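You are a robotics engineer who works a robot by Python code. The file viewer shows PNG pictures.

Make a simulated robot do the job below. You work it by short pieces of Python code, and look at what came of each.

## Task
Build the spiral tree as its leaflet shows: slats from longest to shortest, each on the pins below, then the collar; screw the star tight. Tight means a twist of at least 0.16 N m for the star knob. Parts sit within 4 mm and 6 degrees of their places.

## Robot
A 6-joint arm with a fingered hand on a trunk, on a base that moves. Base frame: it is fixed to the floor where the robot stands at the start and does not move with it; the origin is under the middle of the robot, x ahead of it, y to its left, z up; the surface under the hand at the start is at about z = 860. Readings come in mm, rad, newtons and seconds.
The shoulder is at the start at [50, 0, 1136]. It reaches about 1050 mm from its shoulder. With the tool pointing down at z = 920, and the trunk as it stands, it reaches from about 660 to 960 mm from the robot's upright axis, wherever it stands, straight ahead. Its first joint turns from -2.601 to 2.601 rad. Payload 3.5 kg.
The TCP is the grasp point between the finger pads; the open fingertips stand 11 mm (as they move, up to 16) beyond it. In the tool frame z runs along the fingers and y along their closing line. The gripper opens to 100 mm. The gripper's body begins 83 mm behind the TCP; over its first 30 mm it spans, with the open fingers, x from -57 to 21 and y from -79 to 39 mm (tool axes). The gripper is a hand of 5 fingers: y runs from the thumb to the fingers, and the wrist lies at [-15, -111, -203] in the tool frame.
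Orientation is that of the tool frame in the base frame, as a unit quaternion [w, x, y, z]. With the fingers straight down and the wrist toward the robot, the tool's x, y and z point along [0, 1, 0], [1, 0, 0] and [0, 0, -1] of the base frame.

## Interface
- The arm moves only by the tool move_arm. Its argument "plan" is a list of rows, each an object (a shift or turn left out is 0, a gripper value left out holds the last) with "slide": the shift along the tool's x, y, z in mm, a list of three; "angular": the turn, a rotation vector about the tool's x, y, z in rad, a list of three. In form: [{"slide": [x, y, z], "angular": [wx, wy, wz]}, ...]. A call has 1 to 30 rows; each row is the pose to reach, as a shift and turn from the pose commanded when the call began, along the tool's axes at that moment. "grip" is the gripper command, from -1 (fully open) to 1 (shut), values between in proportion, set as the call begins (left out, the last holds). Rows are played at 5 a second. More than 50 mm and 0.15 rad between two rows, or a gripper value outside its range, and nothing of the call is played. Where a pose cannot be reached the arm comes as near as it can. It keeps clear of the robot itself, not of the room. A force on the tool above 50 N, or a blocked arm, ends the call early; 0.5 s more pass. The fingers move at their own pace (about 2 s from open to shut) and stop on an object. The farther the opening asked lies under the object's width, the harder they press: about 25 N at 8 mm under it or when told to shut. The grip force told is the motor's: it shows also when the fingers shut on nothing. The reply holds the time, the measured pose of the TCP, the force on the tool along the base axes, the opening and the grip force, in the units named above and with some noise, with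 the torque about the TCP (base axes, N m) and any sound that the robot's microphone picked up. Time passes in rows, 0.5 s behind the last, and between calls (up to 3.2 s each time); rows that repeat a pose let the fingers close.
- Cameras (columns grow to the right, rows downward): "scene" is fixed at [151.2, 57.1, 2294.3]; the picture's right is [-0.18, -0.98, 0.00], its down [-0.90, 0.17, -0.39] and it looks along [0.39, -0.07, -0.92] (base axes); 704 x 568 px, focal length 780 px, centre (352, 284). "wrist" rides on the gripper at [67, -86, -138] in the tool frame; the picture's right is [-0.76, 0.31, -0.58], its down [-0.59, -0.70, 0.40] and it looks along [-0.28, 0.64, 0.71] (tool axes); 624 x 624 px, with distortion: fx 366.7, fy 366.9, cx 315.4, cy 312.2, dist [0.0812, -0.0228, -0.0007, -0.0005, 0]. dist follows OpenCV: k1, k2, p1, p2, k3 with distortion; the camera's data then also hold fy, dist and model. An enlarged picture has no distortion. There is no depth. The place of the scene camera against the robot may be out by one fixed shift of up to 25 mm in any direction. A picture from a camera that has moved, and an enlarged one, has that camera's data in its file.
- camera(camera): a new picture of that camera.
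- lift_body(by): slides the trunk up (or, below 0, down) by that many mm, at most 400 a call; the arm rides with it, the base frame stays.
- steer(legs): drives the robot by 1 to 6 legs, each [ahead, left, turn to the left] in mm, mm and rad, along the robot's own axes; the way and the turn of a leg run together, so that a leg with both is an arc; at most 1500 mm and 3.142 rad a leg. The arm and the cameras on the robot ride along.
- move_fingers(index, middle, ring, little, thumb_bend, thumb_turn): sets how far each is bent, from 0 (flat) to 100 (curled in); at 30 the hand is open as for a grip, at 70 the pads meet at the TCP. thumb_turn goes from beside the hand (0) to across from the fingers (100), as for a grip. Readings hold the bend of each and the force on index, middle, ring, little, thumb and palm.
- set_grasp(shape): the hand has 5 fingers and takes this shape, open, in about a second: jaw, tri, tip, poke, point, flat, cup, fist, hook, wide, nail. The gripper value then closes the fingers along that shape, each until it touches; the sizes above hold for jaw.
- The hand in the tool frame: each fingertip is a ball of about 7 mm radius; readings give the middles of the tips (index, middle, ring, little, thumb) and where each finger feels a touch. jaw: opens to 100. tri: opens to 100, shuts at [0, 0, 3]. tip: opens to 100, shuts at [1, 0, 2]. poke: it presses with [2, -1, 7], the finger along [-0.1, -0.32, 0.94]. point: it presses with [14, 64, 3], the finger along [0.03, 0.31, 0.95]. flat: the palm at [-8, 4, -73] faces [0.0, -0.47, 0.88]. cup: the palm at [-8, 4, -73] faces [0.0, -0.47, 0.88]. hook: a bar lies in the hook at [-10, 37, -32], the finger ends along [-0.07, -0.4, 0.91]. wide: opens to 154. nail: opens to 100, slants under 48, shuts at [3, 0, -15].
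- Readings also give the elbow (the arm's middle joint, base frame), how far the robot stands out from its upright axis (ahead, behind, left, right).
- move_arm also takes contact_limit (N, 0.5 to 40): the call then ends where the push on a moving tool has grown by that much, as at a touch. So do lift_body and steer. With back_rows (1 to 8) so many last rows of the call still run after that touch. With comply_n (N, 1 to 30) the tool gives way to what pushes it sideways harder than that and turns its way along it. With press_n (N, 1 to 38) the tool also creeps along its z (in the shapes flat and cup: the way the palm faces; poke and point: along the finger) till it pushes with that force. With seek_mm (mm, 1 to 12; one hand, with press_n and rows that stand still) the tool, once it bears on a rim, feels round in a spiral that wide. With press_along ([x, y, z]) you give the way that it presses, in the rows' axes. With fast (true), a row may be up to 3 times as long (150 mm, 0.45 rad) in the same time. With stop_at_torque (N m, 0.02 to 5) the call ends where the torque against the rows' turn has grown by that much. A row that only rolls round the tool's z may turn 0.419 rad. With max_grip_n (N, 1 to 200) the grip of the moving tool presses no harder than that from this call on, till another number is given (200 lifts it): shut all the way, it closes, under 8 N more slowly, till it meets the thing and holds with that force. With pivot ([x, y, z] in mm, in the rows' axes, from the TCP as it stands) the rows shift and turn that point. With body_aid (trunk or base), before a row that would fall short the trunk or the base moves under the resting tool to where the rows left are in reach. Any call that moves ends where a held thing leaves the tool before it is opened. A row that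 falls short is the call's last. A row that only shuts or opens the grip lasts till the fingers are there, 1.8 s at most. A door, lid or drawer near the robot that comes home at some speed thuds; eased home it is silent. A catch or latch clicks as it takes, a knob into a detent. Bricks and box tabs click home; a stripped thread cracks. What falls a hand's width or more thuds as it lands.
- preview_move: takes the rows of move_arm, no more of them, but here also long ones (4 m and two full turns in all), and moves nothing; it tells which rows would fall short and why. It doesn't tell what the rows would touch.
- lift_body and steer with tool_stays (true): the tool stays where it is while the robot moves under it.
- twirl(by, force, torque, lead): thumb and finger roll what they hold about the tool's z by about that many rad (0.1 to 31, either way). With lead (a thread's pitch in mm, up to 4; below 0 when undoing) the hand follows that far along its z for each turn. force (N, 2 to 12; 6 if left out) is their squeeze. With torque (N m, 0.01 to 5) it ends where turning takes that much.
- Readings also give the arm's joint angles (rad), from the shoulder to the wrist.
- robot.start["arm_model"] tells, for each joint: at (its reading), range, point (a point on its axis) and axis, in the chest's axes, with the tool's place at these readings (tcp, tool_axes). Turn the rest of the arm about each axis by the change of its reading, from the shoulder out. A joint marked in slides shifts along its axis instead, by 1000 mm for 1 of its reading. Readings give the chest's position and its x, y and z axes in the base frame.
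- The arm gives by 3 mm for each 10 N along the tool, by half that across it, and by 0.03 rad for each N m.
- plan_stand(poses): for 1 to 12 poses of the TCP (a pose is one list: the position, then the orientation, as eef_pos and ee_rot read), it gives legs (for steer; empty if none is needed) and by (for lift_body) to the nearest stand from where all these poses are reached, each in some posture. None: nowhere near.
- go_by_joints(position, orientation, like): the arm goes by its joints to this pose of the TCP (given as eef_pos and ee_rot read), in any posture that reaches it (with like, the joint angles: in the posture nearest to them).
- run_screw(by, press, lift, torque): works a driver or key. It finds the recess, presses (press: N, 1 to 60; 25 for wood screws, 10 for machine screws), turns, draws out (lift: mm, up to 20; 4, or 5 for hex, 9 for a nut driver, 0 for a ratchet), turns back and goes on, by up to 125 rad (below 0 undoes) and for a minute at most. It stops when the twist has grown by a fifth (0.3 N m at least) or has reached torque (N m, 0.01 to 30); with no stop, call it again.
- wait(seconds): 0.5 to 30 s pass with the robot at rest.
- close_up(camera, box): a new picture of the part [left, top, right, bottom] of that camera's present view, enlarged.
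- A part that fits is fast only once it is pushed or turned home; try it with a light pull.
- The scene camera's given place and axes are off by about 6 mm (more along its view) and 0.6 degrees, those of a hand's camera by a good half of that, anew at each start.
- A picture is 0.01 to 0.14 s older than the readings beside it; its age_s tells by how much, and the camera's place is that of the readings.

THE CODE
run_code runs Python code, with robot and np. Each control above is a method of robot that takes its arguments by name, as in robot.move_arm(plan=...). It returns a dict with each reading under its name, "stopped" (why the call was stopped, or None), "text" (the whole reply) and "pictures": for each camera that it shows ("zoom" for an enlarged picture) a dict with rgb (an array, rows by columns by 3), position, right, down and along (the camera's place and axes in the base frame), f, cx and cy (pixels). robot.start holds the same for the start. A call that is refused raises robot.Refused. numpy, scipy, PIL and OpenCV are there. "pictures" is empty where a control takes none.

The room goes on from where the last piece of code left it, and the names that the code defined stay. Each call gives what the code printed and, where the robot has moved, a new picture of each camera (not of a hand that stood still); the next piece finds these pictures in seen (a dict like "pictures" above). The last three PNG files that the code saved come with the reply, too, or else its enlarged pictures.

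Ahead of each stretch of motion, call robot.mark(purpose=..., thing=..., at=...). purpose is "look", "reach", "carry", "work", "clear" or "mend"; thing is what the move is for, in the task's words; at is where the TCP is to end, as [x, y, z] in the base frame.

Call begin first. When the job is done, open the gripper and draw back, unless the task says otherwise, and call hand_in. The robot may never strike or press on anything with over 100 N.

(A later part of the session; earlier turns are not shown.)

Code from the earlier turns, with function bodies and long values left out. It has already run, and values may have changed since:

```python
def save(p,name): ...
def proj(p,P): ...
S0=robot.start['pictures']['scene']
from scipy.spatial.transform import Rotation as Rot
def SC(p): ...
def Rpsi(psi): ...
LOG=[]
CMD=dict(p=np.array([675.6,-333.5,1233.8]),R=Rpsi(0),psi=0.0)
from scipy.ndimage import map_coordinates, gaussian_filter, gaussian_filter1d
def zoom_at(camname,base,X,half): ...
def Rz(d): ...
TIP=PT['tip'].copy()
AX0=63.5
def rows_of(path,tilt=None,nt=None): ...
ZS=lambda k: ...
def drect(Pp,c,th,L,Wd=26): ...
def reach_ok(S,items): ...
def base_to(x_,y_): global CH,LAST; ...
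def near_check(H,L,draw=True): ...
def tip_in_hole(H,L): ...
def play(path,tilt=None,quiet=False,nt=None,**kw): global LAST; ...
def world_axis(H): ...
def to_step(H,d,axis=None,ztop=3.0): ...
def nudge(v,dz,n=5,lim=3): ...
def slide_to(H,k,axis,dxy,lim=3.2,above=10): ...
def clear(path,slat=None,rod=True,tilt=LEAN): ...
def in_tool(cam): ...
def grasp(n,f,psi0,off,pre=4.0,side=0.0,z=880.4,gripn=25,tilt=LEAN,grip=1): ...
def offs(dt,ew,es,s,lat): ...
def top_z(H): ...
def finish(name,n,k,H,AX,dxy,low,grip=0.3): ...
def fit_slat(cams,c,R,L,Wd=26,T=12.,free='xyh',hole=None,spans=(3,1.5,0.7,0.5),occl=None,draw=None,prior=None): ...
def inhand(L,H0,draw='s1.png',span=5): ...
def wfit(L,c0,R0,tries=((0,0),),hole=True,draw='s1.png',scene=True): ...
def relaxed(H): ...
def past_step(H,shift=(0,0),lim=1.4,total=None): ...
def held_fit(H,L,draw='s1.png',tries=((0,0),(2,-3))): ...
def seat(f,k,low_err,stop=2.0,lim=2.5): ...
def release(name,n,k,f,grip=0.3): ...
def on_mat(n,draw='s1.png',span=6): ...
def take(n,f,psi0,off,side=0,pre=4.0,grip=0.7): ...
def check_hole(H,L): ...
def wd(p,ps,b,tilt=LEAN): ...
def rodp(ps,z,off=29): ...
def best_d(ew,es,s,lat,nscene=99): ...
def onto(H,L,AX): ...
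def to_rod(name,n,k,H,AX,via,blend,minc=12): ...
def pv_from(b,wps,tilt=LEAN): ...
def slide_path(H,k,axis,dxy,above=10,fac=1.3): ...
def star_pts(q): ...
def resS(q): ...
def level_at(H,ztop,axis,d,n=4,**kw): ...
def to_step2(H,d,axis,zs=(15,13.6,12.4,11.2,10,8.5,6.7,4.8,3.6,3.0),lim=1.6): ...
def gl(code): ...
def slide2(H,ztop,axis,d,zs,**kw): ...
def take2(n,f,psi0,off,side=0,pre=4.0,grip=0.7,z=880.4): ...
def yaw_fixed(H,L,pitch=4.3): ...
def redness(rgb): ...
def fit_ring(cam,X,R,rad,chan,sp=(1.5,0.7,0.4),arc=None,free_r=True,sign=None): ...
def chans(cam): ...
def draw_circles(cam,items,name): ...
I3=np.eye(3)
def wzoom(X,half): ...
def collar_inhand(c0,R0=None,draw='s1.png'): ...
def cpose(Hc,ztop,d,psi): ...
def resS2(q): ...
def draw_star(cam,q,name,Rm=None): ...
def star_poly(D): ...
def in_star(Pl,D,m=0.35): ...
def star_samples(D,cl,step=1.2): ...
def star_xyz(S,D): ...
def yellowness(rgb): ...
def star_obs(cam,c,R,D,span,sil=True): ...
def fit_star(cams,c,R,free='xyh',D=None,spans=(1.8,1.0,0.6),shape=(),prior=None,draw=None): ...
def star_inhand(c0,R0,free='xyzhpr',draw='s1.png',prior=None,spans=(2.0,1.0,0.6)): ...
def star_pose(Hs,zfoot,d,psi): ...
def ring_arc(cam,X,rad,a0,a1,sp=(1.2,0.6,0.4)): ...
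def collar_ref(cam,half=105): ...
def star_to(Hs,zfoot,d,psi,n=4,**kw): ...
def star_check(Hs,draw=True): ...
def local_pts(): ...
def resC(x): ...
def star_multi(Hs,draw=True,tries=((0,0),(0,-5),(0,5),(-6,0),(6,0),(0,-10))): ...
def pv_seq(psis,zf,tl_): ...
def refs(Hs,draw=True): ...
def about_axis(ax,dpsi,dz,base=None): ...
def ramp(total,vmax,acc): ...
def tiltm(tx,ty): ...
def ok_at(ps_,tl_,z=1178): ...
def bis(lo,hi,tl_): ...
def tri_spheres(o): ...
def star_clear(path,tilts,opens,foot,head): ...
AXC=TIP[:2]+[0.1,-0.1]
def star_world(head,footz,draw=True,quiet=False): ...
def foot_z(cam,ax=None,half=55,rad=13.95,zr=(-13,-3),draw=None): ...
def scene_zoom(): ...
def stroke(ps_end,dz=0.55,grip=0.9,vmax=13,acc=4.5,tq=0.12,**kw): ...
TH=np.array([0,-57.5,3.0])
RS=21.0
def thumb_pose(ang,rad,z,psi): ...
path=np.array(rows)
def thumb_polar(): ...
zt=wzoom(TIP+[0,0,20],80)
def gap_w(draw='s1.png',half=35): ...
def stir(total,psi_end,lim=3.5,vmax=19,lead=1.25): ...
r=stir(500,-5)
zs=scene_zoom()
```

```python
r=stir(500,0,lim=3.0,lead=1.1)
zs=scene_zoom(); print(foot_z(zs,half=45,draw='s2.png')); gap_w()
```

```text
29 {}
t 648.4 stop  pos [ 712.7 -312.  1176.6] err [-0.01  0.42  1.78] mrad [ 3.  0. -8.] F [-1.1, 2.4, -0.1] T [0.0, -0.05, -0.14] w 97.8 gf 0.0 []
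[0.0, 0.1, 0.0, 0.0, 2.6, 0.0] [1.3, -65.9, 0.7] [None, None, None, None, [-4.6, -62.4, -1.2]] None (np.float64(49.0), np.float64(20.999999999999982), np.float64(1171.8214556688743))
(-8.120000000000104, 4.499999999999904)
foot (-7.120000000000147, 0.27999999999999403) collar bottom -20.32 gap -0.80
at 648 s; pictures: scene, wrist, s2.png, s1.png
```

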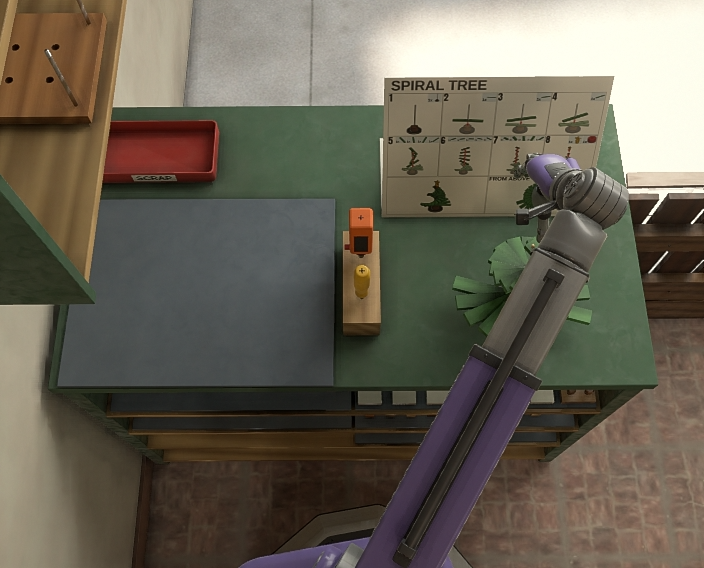

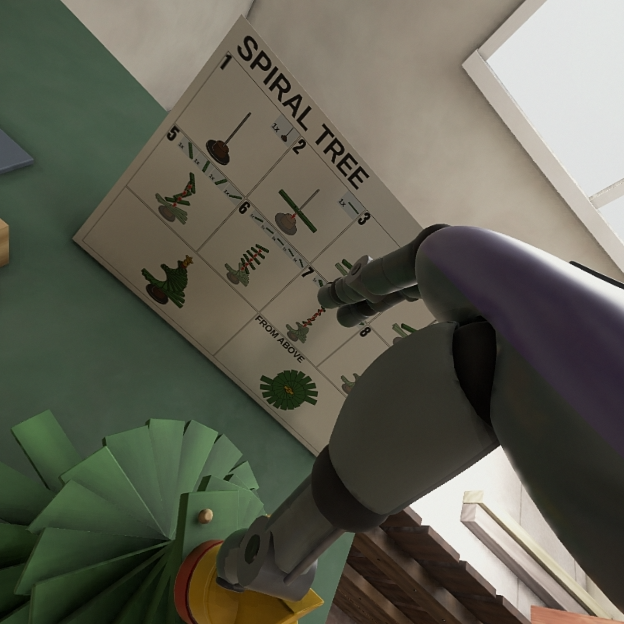

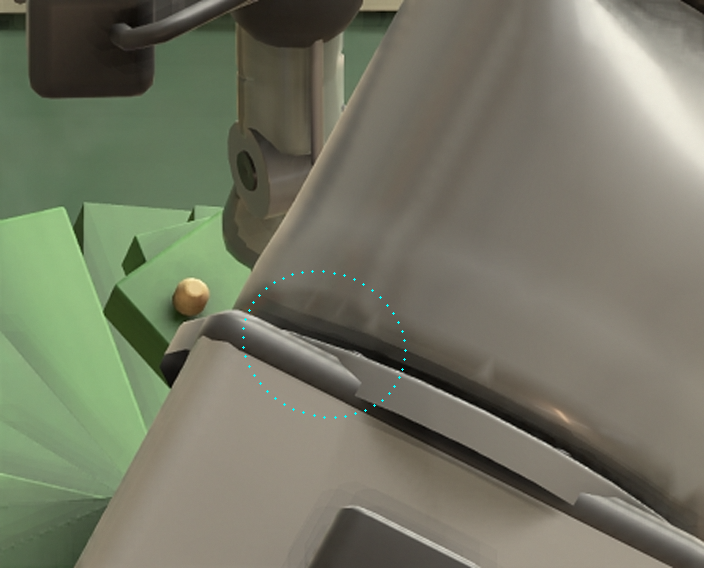

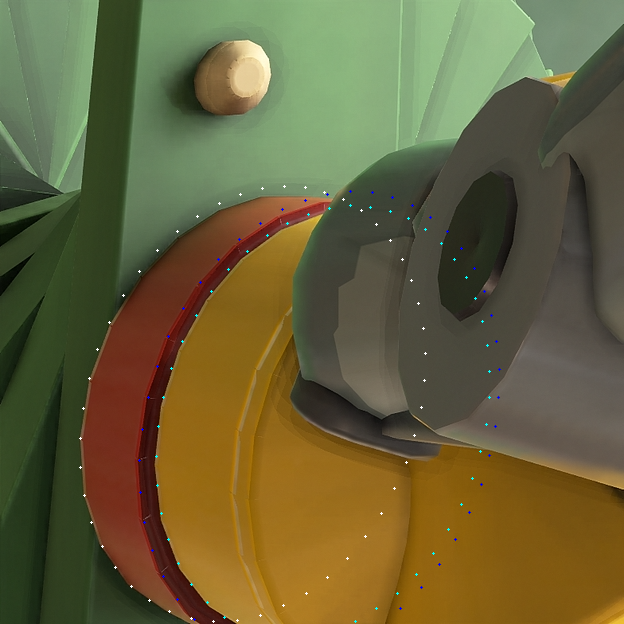

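```python
r=stir(220,0,lim=2.5,lead=1.1,vmax=16)
zs=scene_zoom(); print(foot_z(zs,half=45,draw='s2.png')); gap_w()
```

```text
16 {}
t 652.2 stop  pos [ 678.  -332.6 1174.2] err [-0.19 -1.04  0.05] mrad [1. 1. 1.] F [0.9, 0.3, -0.2] T [0.0, 0.0, -0.04] w 99.7 gf 0.1 []
[0.0, 0.0, 0.0, 0.0, 0.1, 0.1] [0.2, -58.0, 3.4] None None (np.float64(-171.00000000000003), np.float64(21.000000000000014), np.float64(1171.149233446652))
(-10.980000000000043, 1.2799999999999727)
foot (-11.340000000000057, 1.6999999999999638) collar bottom -23.60 gap -1.74
at 652 s; pictures: scene, wrist, s2.png, s1.png
```

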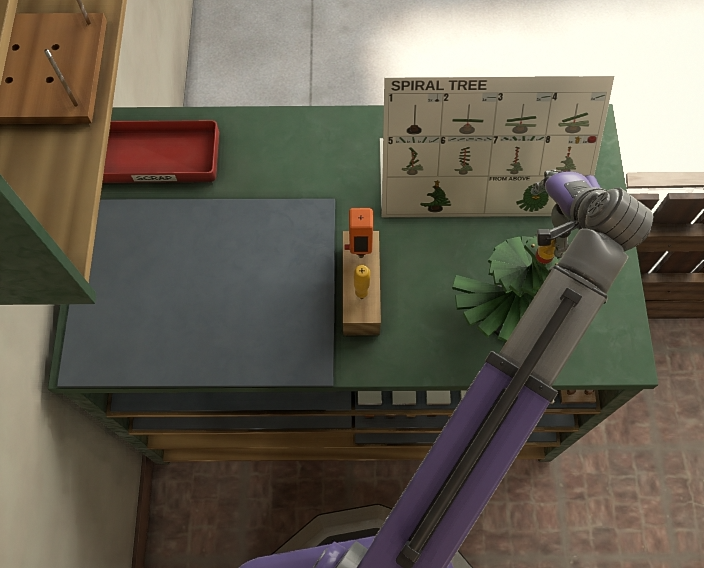

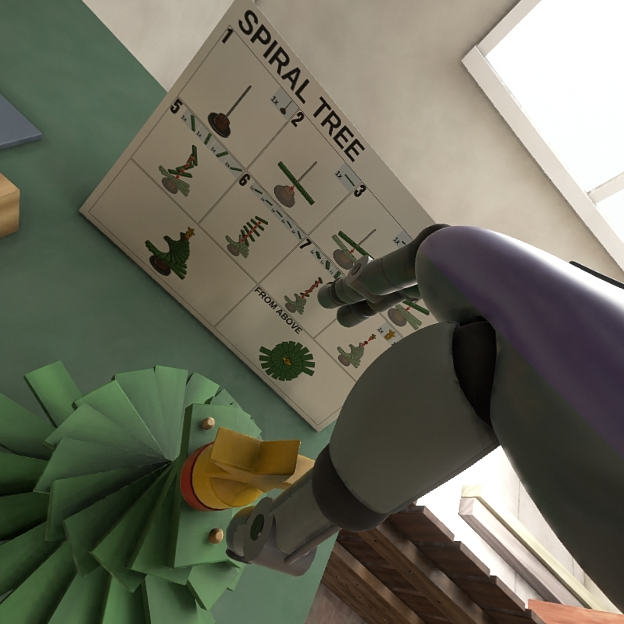

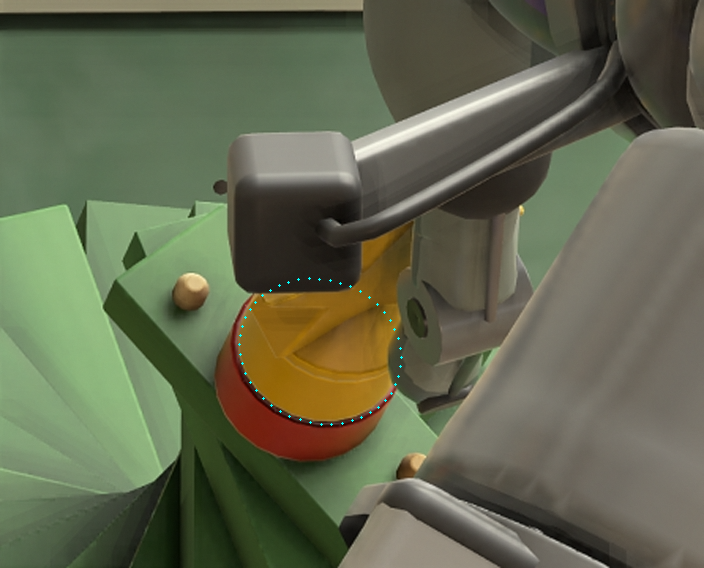

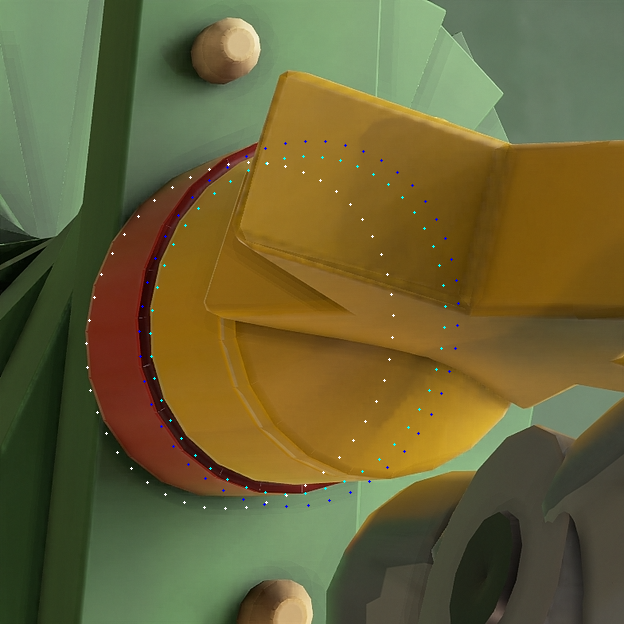

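```python
zs=SC(zoom_at('scene',SC(S0),[*TIP[:2],ZS(6)],85)); save(zs,'s3.png')
out=[]
for k in range(17):
    try:
        fs=fit_slat([zs],[*TIP[:2],ZS(k)],Rz(AX0+20*k+0.7),262-12*k,26,12,free='xyh',spans=(3,1.5,.7,.5)); out.append((k,(fs['c']-TIP)[:2].round(1).tolist(),round(float((fs['th']-AX0-20*k+90)%180-90),1),fs['n'][0],round(fs['rms'],2)))
    except Exception as e_: out.append((k,'x'))
for o in out: print(o)
zt=wzoom(TIP+[0,0,20],80); best=None
for h_ in range(80,130,8):
    fa=fit_star([zt],np.r_[TIP[:2]+[0.5,0],1129.6],Rz(h_),free='xyh',spans=(3,2,1,.6)); fa['sc']=fa['n'][0]-200*fa['med']
    if best is None or fa['sc']>best['sc']: best=fa
fa=fit_star([zt],best['c'],best['R'],free='xyh',spans=(1,.6),draw='s1.png'); print(fa['c']-TIP,fa['eul'],fa['n'],fa['med'])
fQ=fit_slat([wzoom(np.r_[TIP[:2],ZS(16)],100)],[*TIP[:2],ZS(16)],Rz(25),70,25.5,11.9,free='xyh',draw='s2.png'); print(fQ['c']-TIP,fQ['th'],fQ['n'],fQ['rms'])
```

```text
(0, [0.3, -0.0], -0.1, 95, 0.29)
(1, [0.2, 0.7], 0.5, 84, 0.52)
(2, [0.2, 0.6], -0.2, 89, 0.46)
(3, [1.0, 0.8], -0.5, 81, 0.17)
(4, [-0.8, -0.7], -0.6, 71, 0.69)
(5, [0.1, -0.8], -1.2, 68, 1.08)
(6, [0.4, 0.4], 0.3, 67, 0.68)
(7, [1.0, -0.3], 1.8, 54, 0.57)
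(8, [0.2, 0.7], 0.7, 49, 0.46)
(9, [-1.3, 1.1], 0.3, 59, 0.63)
(10, [0.8, 1.0], 1.4, 69, 0.36)
(11, [0.5, 0.7], 0.5, 86, 0.33)
(12, [-0.3, -0.3], -0.2, 93, 1.31)
(13, [0.9, 1.3], 1.3, 53, 0.35)
(14, [0.5, 0.9], 1.0, 70, 0.49)
(15, [3.0, 0.9], 1.6, 60, 0.41)
(16, [0.4, 0.1], 2.5, 49, 0.26)
[  0.57   0.91 -10.88] [99.34  0.    0.  ] [82] 0.12664157363488168
[  0.76   0.84 -24.98] 25.892966146672418 [65] 0.3668181122559118
at 652 s; pictures: s3.png, s1.png, s2.png
```

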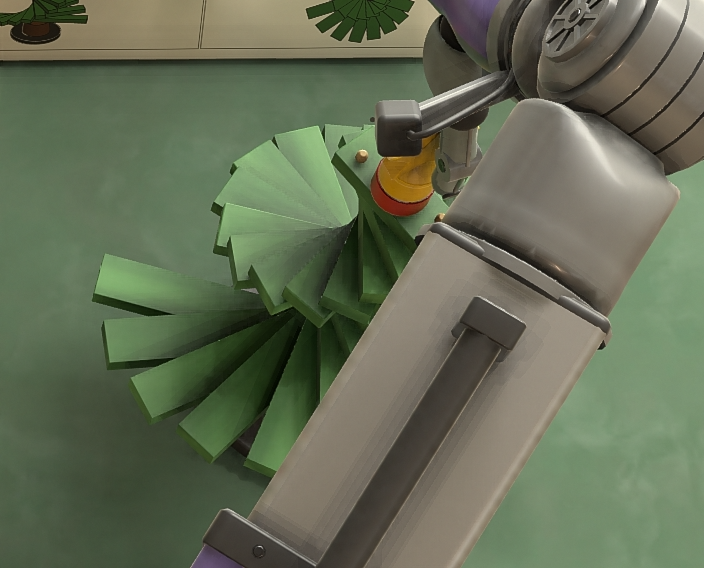

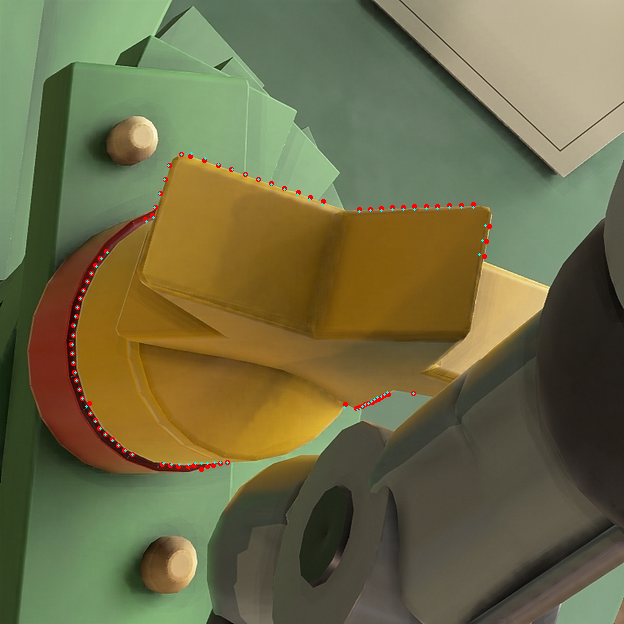

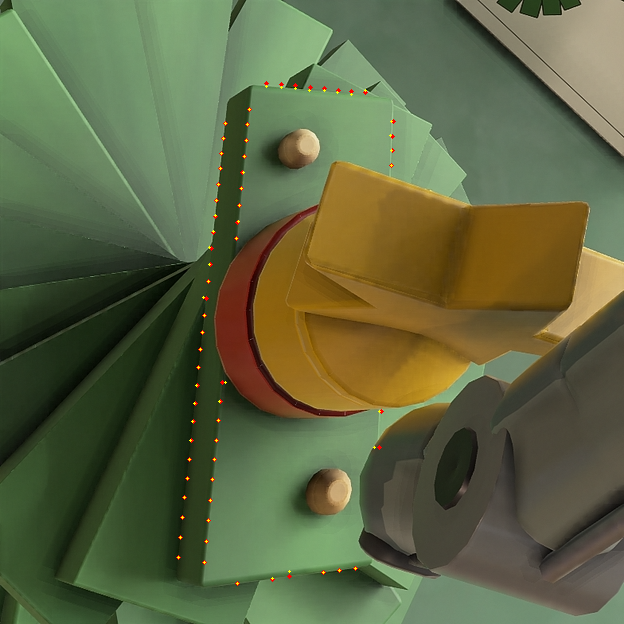

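```python
AXC=TIP[:2]+[0.6,0.7]; ps=6.; P1=np.r_[AXC-0.8*Rpsi(ps)[:2,1],1175.0,ps]; P0=np.r_[CMD['p'],CMD['psi']]
path=np.array([P0+(P1-P0)*t for t in (0.2,0.48,0.75,0.93,1.0)])
robot.mark(purpose='reach',thing='star',at=[float(v) for v in P1[:3]])
r=play(path,grip=0.3); print(r['finger forces'],r['fingertips'])
robot.mark(purpose='work',thing='star',at=[float(v) for v in P1[:3]])
r=stroke(ps-60,dz=0.1,grip=0.9,vmax=3.2,acc=2,tq=0.2); print(r['text'])
```

```text
t 653.7 stop  pos [ 642.4 -327.2 1175.3] err [1.26 0.36 0.3 ] mrad [-3. -3.  0.] F [0.7, 1.0, -0.2] T [-0.04, 0.01, -0.03] w 39.6 gf 0.0 []
[0.0, 0.0, 0.1, 0.1, 0.1, 0.1] [[7.8, 24.5, 3.7], [-9.0, 24.4, 4.4], [-22.9, -16.1, -40.9], [-33.4, -16.2, -49.5], [0.4, -27.3, 3.4]]
t 659.5 stop  pos [ 642.7 -329.1 1175.5] err [ 1.56 -1.54  0.6 ] mrad [-0.  0. -2.] F [2.1, -0.7, -0.1] T [-0.01, -0.02, 0.06] w 8.5 gf 9.3 []
[3.1, 6.1, 0.0, 0.0, 8.2, 0.1] [[7.9, 11.0, 2.9], [-8.3, 10.3, 4.5]] [-0.3, -10.8, 1.8] psi -54.0 None
clock: 659.5
eef_pos: [642.7, -329.1, 1175.5]
ee_rot: [0.0, 0.951, 0.308, 0.0]
ft_force: [2.1, -0.7, -0.1]
ft_torque: [-0.01, -0.02, 0.06]
width: 8.5
grip_force: 9.3
shape: tri
bend: [67.0, 67.0, 100.0, 100.0, 67.0, 100.0]
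finger forces: [3.1, 6.1, 0.0, 0.0, 8.2, 0.1]
fingertips: [[7.9, 11.0, 2.9], [-8.3, 10.3, 4.5], [-23.4, -20.0, -54.4], [-31.7, -16.9, -63.3], [-0.3, -10.8, 1.8]]
touch: [[7.5, 5.4, 3.5], [-9.1, 7.4, 3.2], -, -, [-0.2, -6.1, 1.8]]
joint angles: [0.634, 1.908, 0.0, 0.052, -0.19, -1.29, 0.305]
elbow: [487.2, -191.7, 1346.0]
joints allow a turn about the tool's z of: [1.396, -1.222]
trunk travel left (down, up): [-699.0, 11.0]
robot x, y, heading: [110.9, 53.8, 0.0]
stands out: [574.0, 349.0, 315.0, 433.0]
chest position: [109.3, 51.3, 1204.2]
chest axes: [[1.0, 0.0003, -0.0007], [-0.0003, 1.0, 0.0001], [0.0007, -0.0001, 1.0]]
at 659 s; pictures: scene, wrist
```

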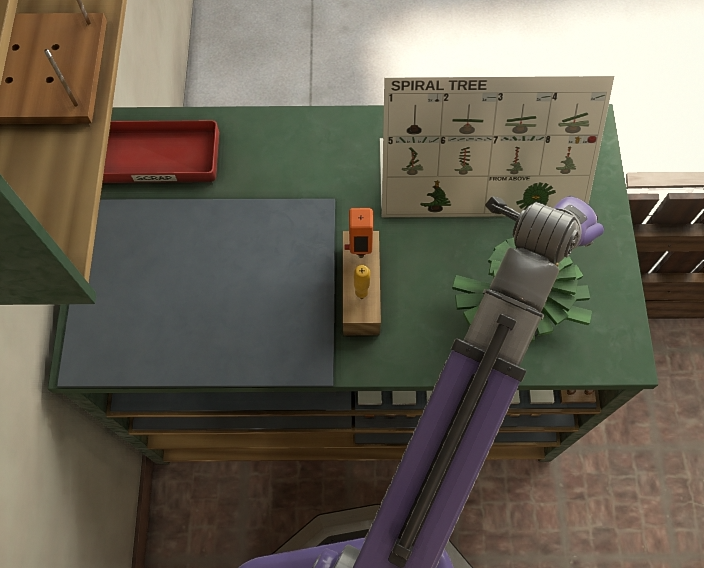

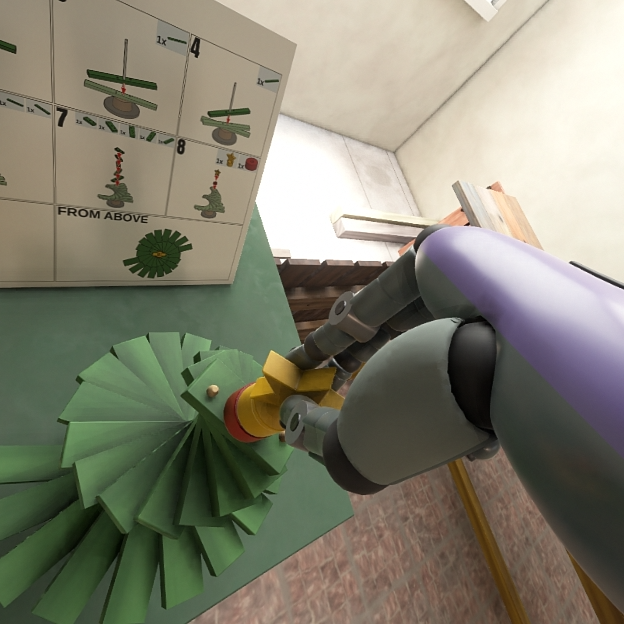

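```python
r=stroke(-139,dz=0.25,grip=None,vmax=3.6,acc=2,tq=0.17); print(r['text'])
zs=scene_zoom(); save(zs,'s2.png')
fa=star_world(CMD['psi']+90,1129.5)
```

```text
t 665.1 stop  pos [ 642.6 -329.6 1175.5] err [ 1.46 -2.04  0.85] mrad [-0.  4.  4.] F [2.7, -3.2, 2.3] T [0.0, 0.03, 0.18] w 9.7 gf 16.3 []
[3.5, 12.3, 0.1, 0.0, 14.8, 0.0] [[8.5, 8.2, 1.9], [-10.4, 13.1, 4.6]] [-1.6, -11.7, 3.9] psi -139.0 None
clock: 665.1
eef_pos: [642.6, -329.6, 1175.5]
ee_rot: [0.001, 0.911, -0.413, -0.002]
ft_force: [2.7, -3.2, 2.3]
ft_torque: [0.0, 0.03, 0.18]
width: 9.7
grip_force: 16.3
shape: tri
bend: [70.0, 65.0, 100.0, 100.0, 67.0, 100.0]
finger forces: [3.5, 12.3, 0.1, 0.0, 14.8, 0.0]
fingertips: [[8.5, 8.2, 1.9], [-10.4, 13.1, 4.6], [-23.4, -20.0, -54.4], [-31.7, -16.9, -63.3], [-1.6, -11.7, 3.9]]
touch: [[6.5, 2.7, 1.8], [-11.1, 8.9, 4.7], -, -, [-1.3, -6.7, 2.6]]
joint angles: [0.485, 1.841, 0.0, 0.173, -0.674, -2.007, 1.695]
elbow: [630.0, -199.8, 1352.4]
joints allow a turn about the tool's z of: [0.0, -2.618]
trunk travel left (down, up): [-699.0, 11.0]
robot x, y, heading: [110.9, 53.8, 0.0]
stands out: [673.0, 349.0, 315.0, 420.0]
chest position: [109.4, 51.2, 1204.2]
chest axes: [[1.0, 0.0003, -0.0008], [-0.0003, 1.0, 0.0003], [0.0008, -0.0003, 1.0]]
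star [ 1.24  1.91 -9.39] head -31.5 [58] 0.05 collar [0.24 0.64] | scene foot z -12.1 side -0.7 head -31.5 n 31
at 665 s; pictures: scene, wrist, s1.png, s2.png
```

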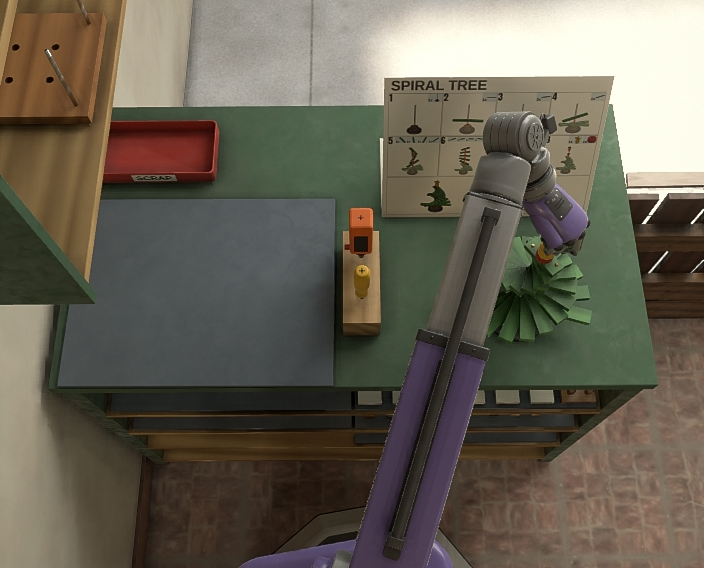

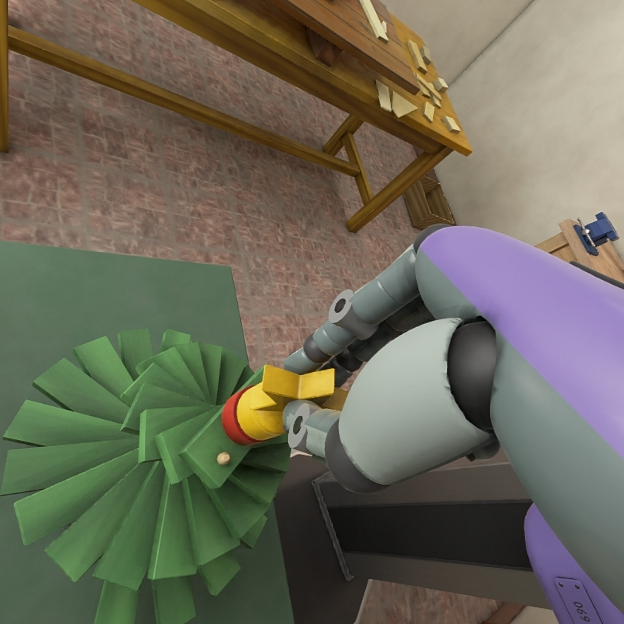

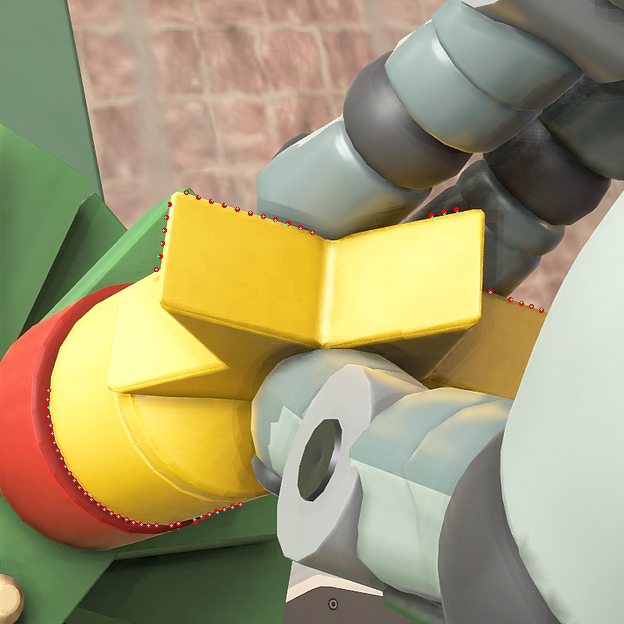

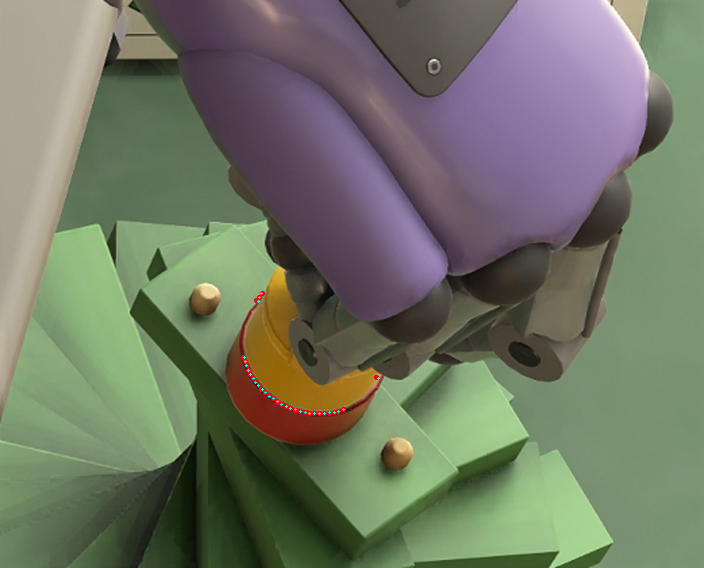

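```python
def lean_turn(dpsi,tx,ty,shift,n=6,hold=3,tq=0.2):
    T0=Rpsi(CMD['psi']).T@CMD['R']; tl=tiltm(tx,ty); dT=Rot.from_matrix(T0.T@tl).as_rotvec(); PC=np.array([0,0,3.]); X0=CMD['p']+CMD['R']@PC; path=[]; nt=n-1
    for i in range(n+hold):
        t=min(1,(i+1)/n); p_=CMD['psi']+dpsi*t; R=Rpsi(p_)@T0@Rot.from_rotvec(dT*min(1,(i+1)/nt)).as_matrix(); path.append(np.r_[X0+np.array(shift)*t-R@PC,p_])
    path=np.array(path); t=robot.preview_move(plan=rows_of(path,tl,nt)[0])['text'].split('\n')[0]
    if not t.startswith('every'): raise RuntimeError(t)
    r=play(path,tilt=tl,nt=nt,stop_at_torque=tq); print(r['text']); return r
r=lean_turn(-11,3,8,[0.8,-0.9,0.4])
fa=star_world(-36,1129.5)
```

```text
t 667.8 stop  pos [ 640.5 -327.2 1175.6] err [-1.09  0.97  0.58] mrad [-2. -0.  3.] F [-2.4, 1.3, 1.2] T [-0.03, 0.11, 0.13] w 7.5 gf 15.5 []
clock: 667.8
eef_pos: [640.5, -327.2, 1175.6]
ee_rot: [0.013, 0.864, -0.497, 0.074]
ft_force: [-2.4, 1.3, 1.2]
mean force: [-2.83, 0.12, 1.67]
ft_torque: [-0.03, 0.11, 0.13]
width: 7.5
grip_force: 15.5
shape: tri
bend: [70.0, 64.0, 100.0, 100.0, 67.0, 100.0]
finger forces: [3.9, 10.8, 0.0, 0.0, 14.6, 0.1]
fingertips: [[8.5, 8.2, 1.9], [-6.1, 12.8, 4.6], [-23.4, -20.0, -54.4], [-31.7, -16.9, -63.3], [-0.6, -11.6, 3.9]]
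touch: [[5.3, 3.2, 1.8], [-8.2, 9.2, 4.4], -, -, [0.7, -7.2, 2.7]]
joint angles: [0.487, 1.848, 0.0, 0.164, -0.63, -2.002, 1.95]
elbow: [620.9, -194.8, 1353.4]
joints allow a turn about the tool's z of: [0.0, -2.967]
trunk travel left (down, up): [-699.0, 11.0]
robot x, y, heading: [110.9, 53.8, 0.0]
stands out: [660.0, 349.0, 315.0, 409.0]
chest position: [108.8, 51.7, 1204.2]
chest axes: [[1.0, 0.0004, -0.0003], [-0.0004, 1.0, -0.0001], [0.0003, 0.0001, 1.0]]
star [ 2.34  0.11 -9.2 ] head -38.8 [67] 0.05 collar [0.49 0.59] | scene foot z -12.1 side -0.4 head -38.8 n 12
at 668 s; pictures: scene, wrist, s1.png, s2.png
```

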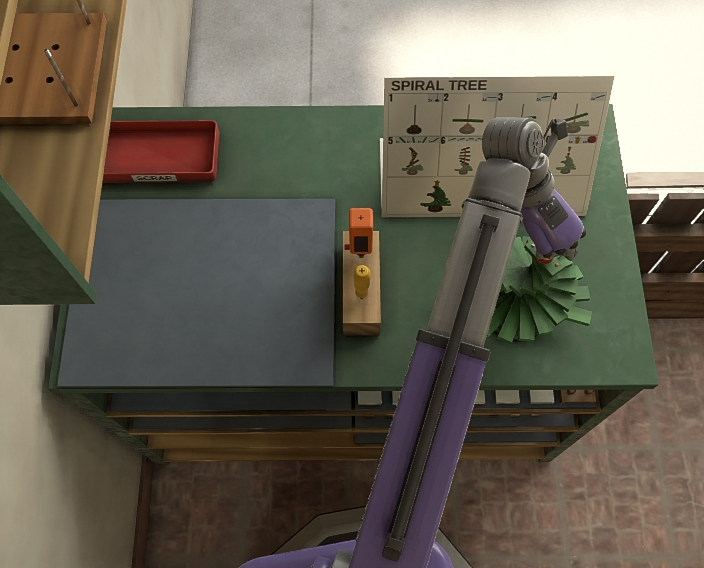

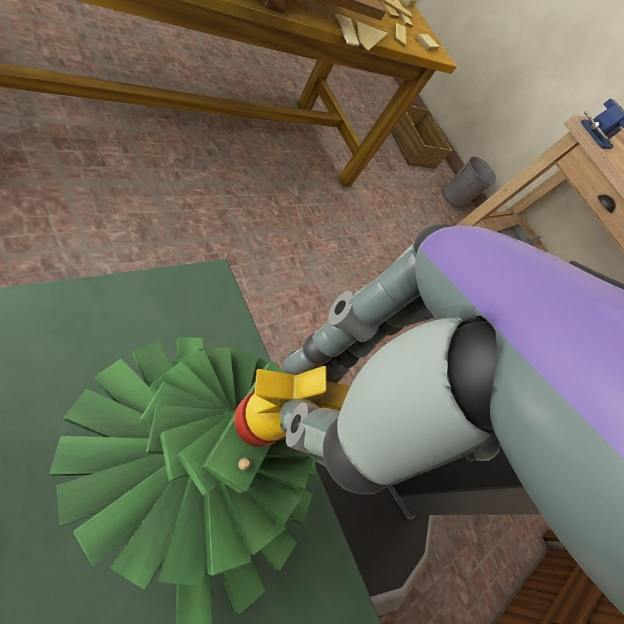

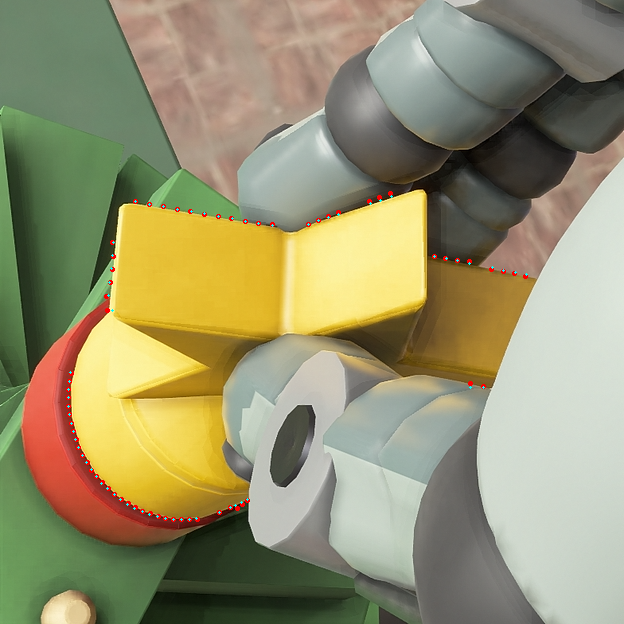

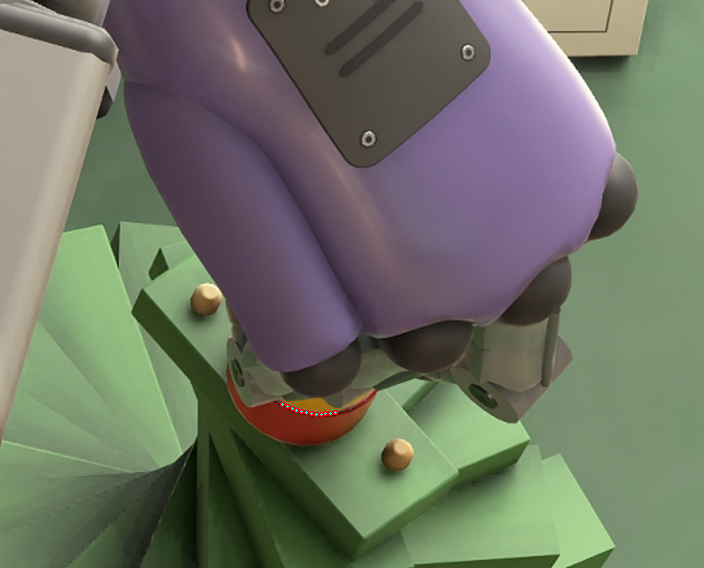

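```python
r=robot.camera(camera='wrist'); print([k for k in r.keys()]); print(r['text'][:600])
r=robot.preview_move(plan=[dict(slide=[0,0,0],angular=[0,0,0])]); print(list(r.keys()))
for i,r in enumerate(LOG[-14:]):
    print(r.get('clock'),r.get('ft_force'),r.get('ft_torque'),r.get('width'),r.get('grip_force'),r.get('finger forces'),r.get('stopped'))
```

```text
['stopped', 'text', 'taken', 'pictures']
taken
['stopped', 'text', 'every row is in reach', 'fingertips at the last pose, as now bent (base frame)', 'pictures']
603.5 [0.1, -1.3, 0.6] [0.02, 0.02, 0.0] 6.3 10.6 [10.3, 0.1, 0.0, 0.1, 10.5, 0.0] None
606.3 [0.2, -0.2, -1.1] [-0.04, 0.04, 0.05] 6.3 10.2 [10.1, 0.1, 0.1, 0.0, 10.7, 0.0] stopped in row 11: the force on the tool changed by as much as was asked; the commanded pose now lies on the row's line, as far along as the tool got
611.6 [2.8, -1.6, 2.7] [-0.01, -0.01, 0.04] 6.3 11.9 [11.7, 0.1, 0.1, 0.0, 12.0, 0.0] None
612.5 [0.7, -0.5, -0.4] [0.0, 0.01, 0.0] 96.7 0.0 [0.0, 0.0, 0.1, 0.0, 0.0, 0.0] None
615.7 [0.7, -0.4, 0.1] [0.0, -0.02, 0.0] 65.9 0.2 [0.1, 0.0, 0.0, 0.1, 0.0, 0.1] None
621.1 [3.0, 1.5, 0.7] [-0.03, -0.04, 0.02] 12.9 25.2 [12.8, 6.0, 0.0, 0.0, 21.4, 0.1] None
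631.7 [0.8, 0.5, 0.3] [-0.02, 0.01, -0.14] 98.5 0.2 [0.0, 0.0, 0.0, 0.0, 2.1, 0.0] None
640.2 [-0.3, -2.4, -0.4] [-0.01, 0.0, 0.1] 97.5 0.0 [0.1, 0.0, 0.1, 0.1, 1.8, 0.1] None
648.4 [-1.1, 2.4, -0.1] [0.0, -0.05, -0.14] 97.8 0.0 [0.0, 0.1, 0.0, 0.0, 2.6, 0.0] None
652.2 [0.9, 0.3, -0.2] [0.0, 0.0, -0.04] 99.7 0.1 [0.0, 0.0, 0.0, 0.0, 0.1, 0.1] None
653.7 [0.7, 1.0, -0.2] [-0.04, 0.01, -0.03] 39.6 0.0 [0.0, 0.0, 0.1, 0.1, 0.1, 0.1] None
659.5 [2.1, -0.7, -0.1] [-0.01, -0.02, 0.06] 8.5 9.3 [3.1, 6.1, 0.0, 0.0, 8.2, 0.1] None
665.1 [2.7, -3.2, 2.3] [0.0, 0.03, 0.18] 9.7 16.3 [3.5, 12.3, 0.1, 0.0, 14.8, 0.0] None
667.8 [-2.4, 1.3, 1.2] [-0.03, 0.11, 0.13] 7.5 15.5 [3.9, 10.8, 0.0, 0.0, 14.6, 0.1] None
at 668 s; pictures: scene, wrist
```

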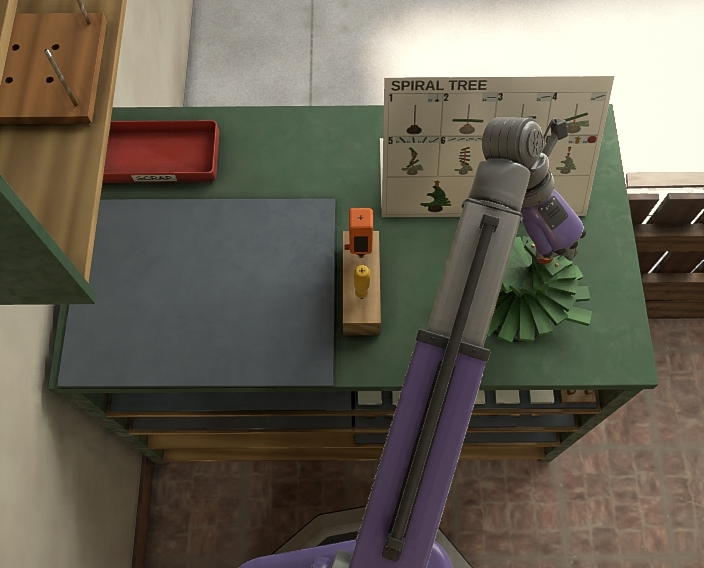

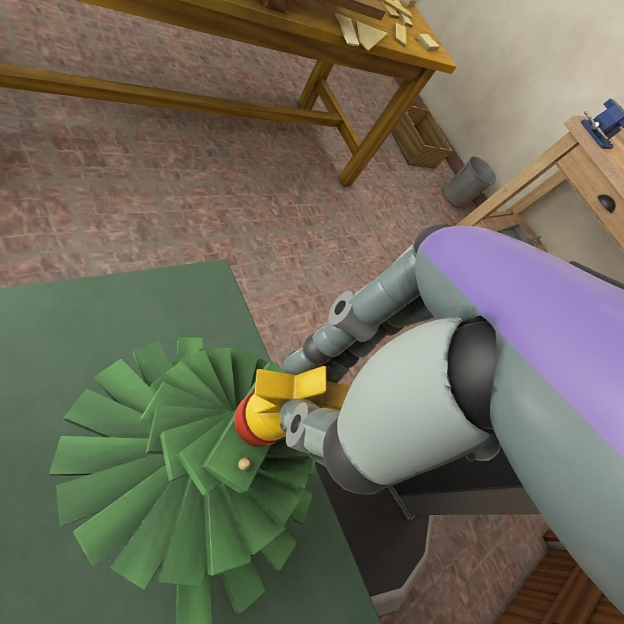

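```python
Z_before=scene_zoom() if False else None
print(AXC, AXC-TIP[:2])
p0=CMD['p'].copy(); ps0=CMD['psi']; p1=np.array([TIP[0]+0.8,TIP[1]+0.6,1177.0]); ps1=19.0
angs=ramp(ps1-ps0,17,4); print(angs)
path=np.array([np.r_[p0+(p1-p0)*min(1,(i+1)/6),ps0+a_] for i,a_ in enumerate(angs)])
rows,_=rows_of(path,np.eye(3),6)
print(len(rows),robot.preview_move(plan=rows)['text'][:400])
zz=robot.close_up(camera='scene',box=[480,215,620,355])['pictures']['zoom']; ZB0=zz
```

```text
[ 641.93 -327.47] [0.6 0.7]
[  3.11  10.1   20.98  35.74  52.25  68.77  85.28 101.79 118.3  134.81 149.19 159.68 166.28 169.  ]
14 every row is in reach
fingertips at the last pose, as now bent (base frame): [[647.0, -318.0, 1175.0], [657.0, -330.0, 1173.0], [631.0, -356.0, 1232.0], [637.0, -364.0, 1240.0], [631.0, -333.0, 1174.0]]
at 668 s; pictures: scene, wrist, 2516_zoom.png
```

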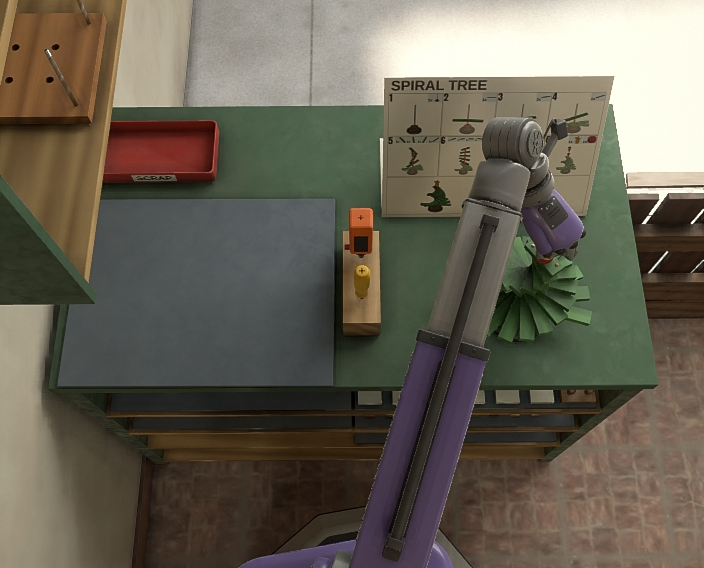

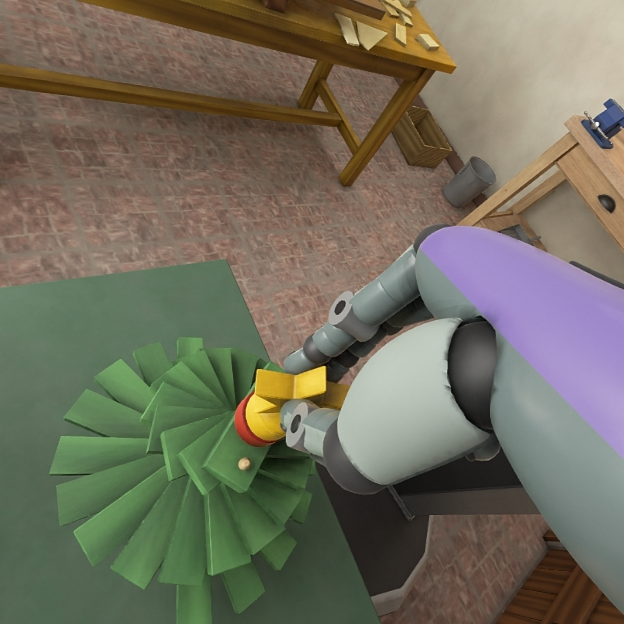

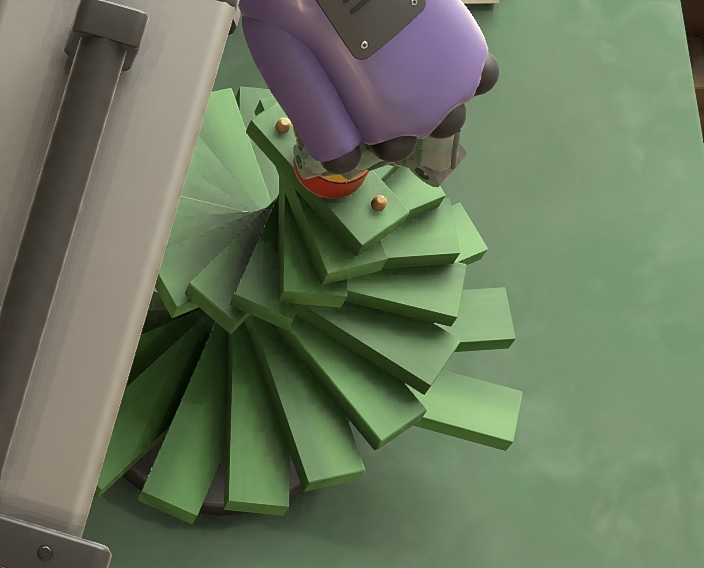

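```python
robot.mark(purpose='reach',thing='star',at=[float(v) for v in p1])
r=play(path,tilt=np.eye(3),nt=6,grip=-0.32,fast=True); print(r['finger forces'],r['fingertips'])
fa=star_world(-38.8,1129.5)
```

```text
t 671.3 stop  pos [ 642.5 -328.3 1178.7] err [ 0.37 -0.73  1.7 ] mrad [0. 0. 2.] F [-0.7, -0.7, 0.5] T [0.03, -0.01, 0.01] w 66.2 gf 0.0 []
[0.0, 0.1, 0.0, 0.0, 0.0, 0.0] [[9.0, 40.0, 4.0], [-7.8, 40.4, 3.9], [-24.2, -17.3, -40.2], [-32.3, -16.0, -48.9], [0.2, -40.7, 2.7]]
star [ -0.42   0.74 -10.53] head -39.8 [100] 0.10 collar [1.05 0.08] | scene foot z -12.3 side -0.2 head -39.5 n 68
at 671 s; pictures: scene, wrist, s1.png, s2.png
```

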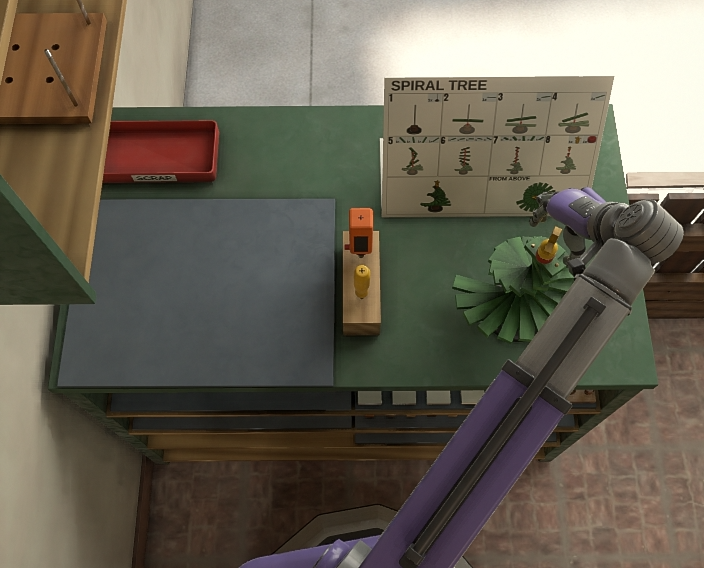

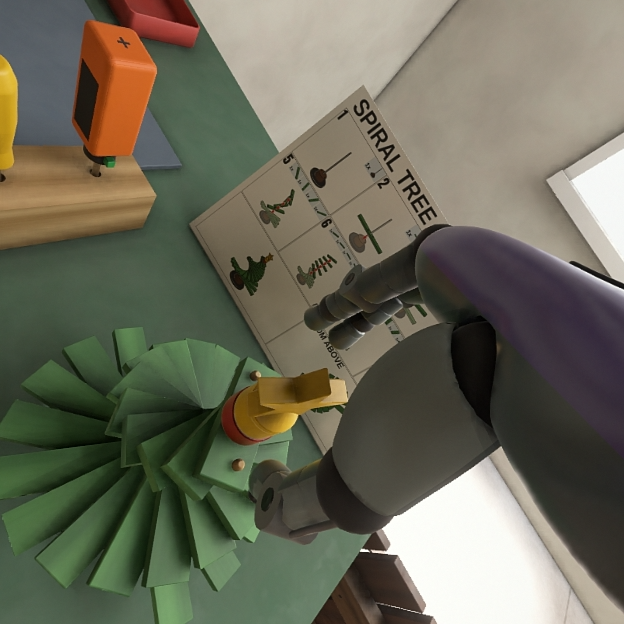

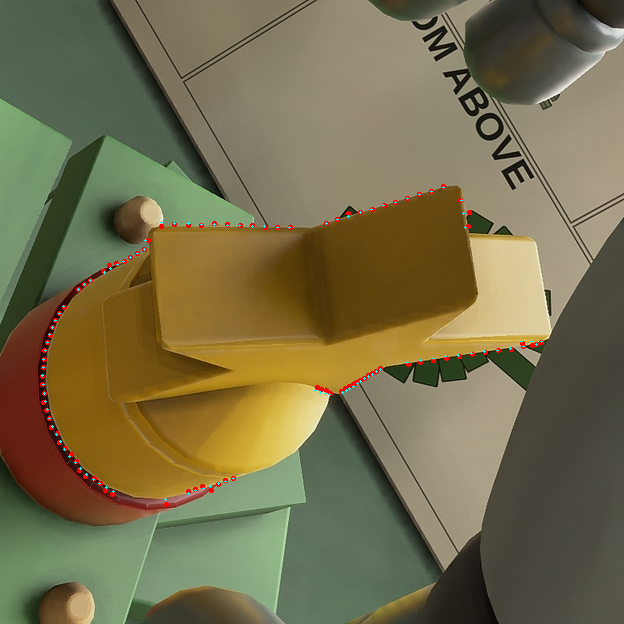

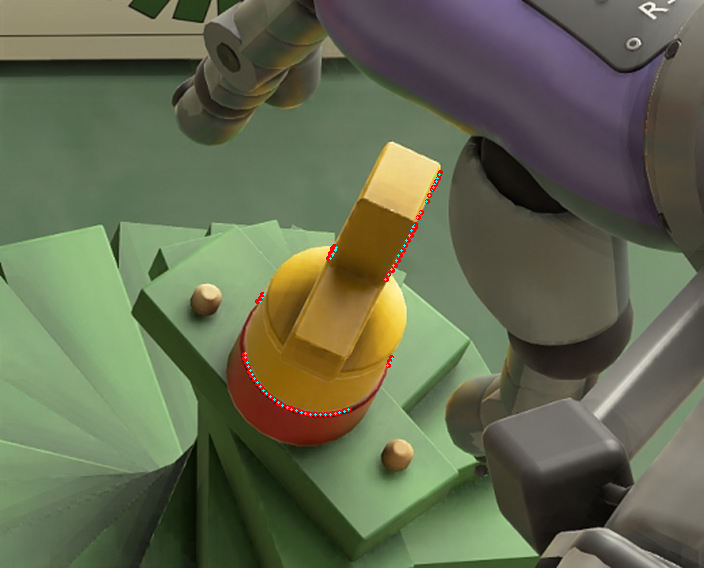

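```python
ZB1=robot.close_up(camera='scene',box=[440,215,600,355])['pictures']['zoom']
robot.mark(purpose='work',thing='star',at=[float(v) for v in CMD['p']-[0,0,0.6]])
r=stroke(19-62,dz=0.8,grip=0.9,vmax=2.5,acc=1.5,tq=0.23,max_grip_n=17)
print(r['text'])
ZB2=robot.close_up(camera='scene',box=[440,215,600,355])['pictures']['zoom']
fa=star_world(max(CMD['psi']-90+25,-100),1129.5)
```

```text
t 674.5 stop stopped in row 6: the torque g pos [ 641.  -326.5 1176.6] err [-0.79  0.5  -0.33] mrad [1. 1. 3.] F [-1.9, 1.0, 0.8] T [0.02, 0.01, 0.17] w 12.0 gf 17.1 []
[6.2, 9.0, 0.0, 0.0, 15.4, 0.1] [[7.3, 6.7, 1.7], [-8.3, 19.2, 4.7]] [-3.8, -11.7, 1.4] psi 11.8 stopped in row 6: the torque grew by the amount asked; the commanded pose is now the measured one
clock: 674.5
eef_pos: [641.0, -326.5, 1176.6]
ee_rot: [-0.002, 0.63, 0.777, 0.002]
ft_force: [-1.9, 1.0, 0.8]
ft_torque: [0.02, 0.01, 0.17]
width: 12.0
grip_force: 17.1
shape: tri
bend: [70.0, 60.0, 100.0, 100.0, 67.0, 100.0]
finger forces: [6.2, 9.0, 0.0, 0.0, 15.4, 0.1]
fingertips: [[7.3, 6.7, 1.7], [-8.3, 19.2, 4.7], [-22.7, -20.4, -54.2], [-31.7, -16.7, -62.4], [-3.8, -11.7, 1.4]]
touch: [[3.9, 4.8, 1.4], [-11.1, 16.1, 3.9], -, -, [-0.6, -8.4, 2.1]]
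joint angles: [0.834, 1.876, 0.0, 0.108, 0.552, -1.524, -0.967]
elbow: [473.0, -296.2, 1349.3]
joints allow a turn about the tool's z of: [2.618, 0.0]
trunk travel left (down, up): [-699.0, 11.0]
robot x, y, heading: [110.9, 53.8, 0.0]
stands out: [590.0, 349.0, 315.0, 473.0]
chest position: [108.6, 51.3, 1204.3]
chest axes: [[1.0, 0.0002, -0.0001], [-0.0002, 1.0, 0.0002], [0.0001, -0.0002, 1.0]]
stopped in row 6: the torque grew by the amount asked; the commanded pose is now the measured one
star [-0.2   0.58 -8.8 ] head -30.6 [84] 0.17 collar [ 0.94 -0.3 ] | scene foot z -12.3 side -0.5 head -38.7 n 99
at 674 s; pictures: scene, wrist, s1.png, s2.png
```

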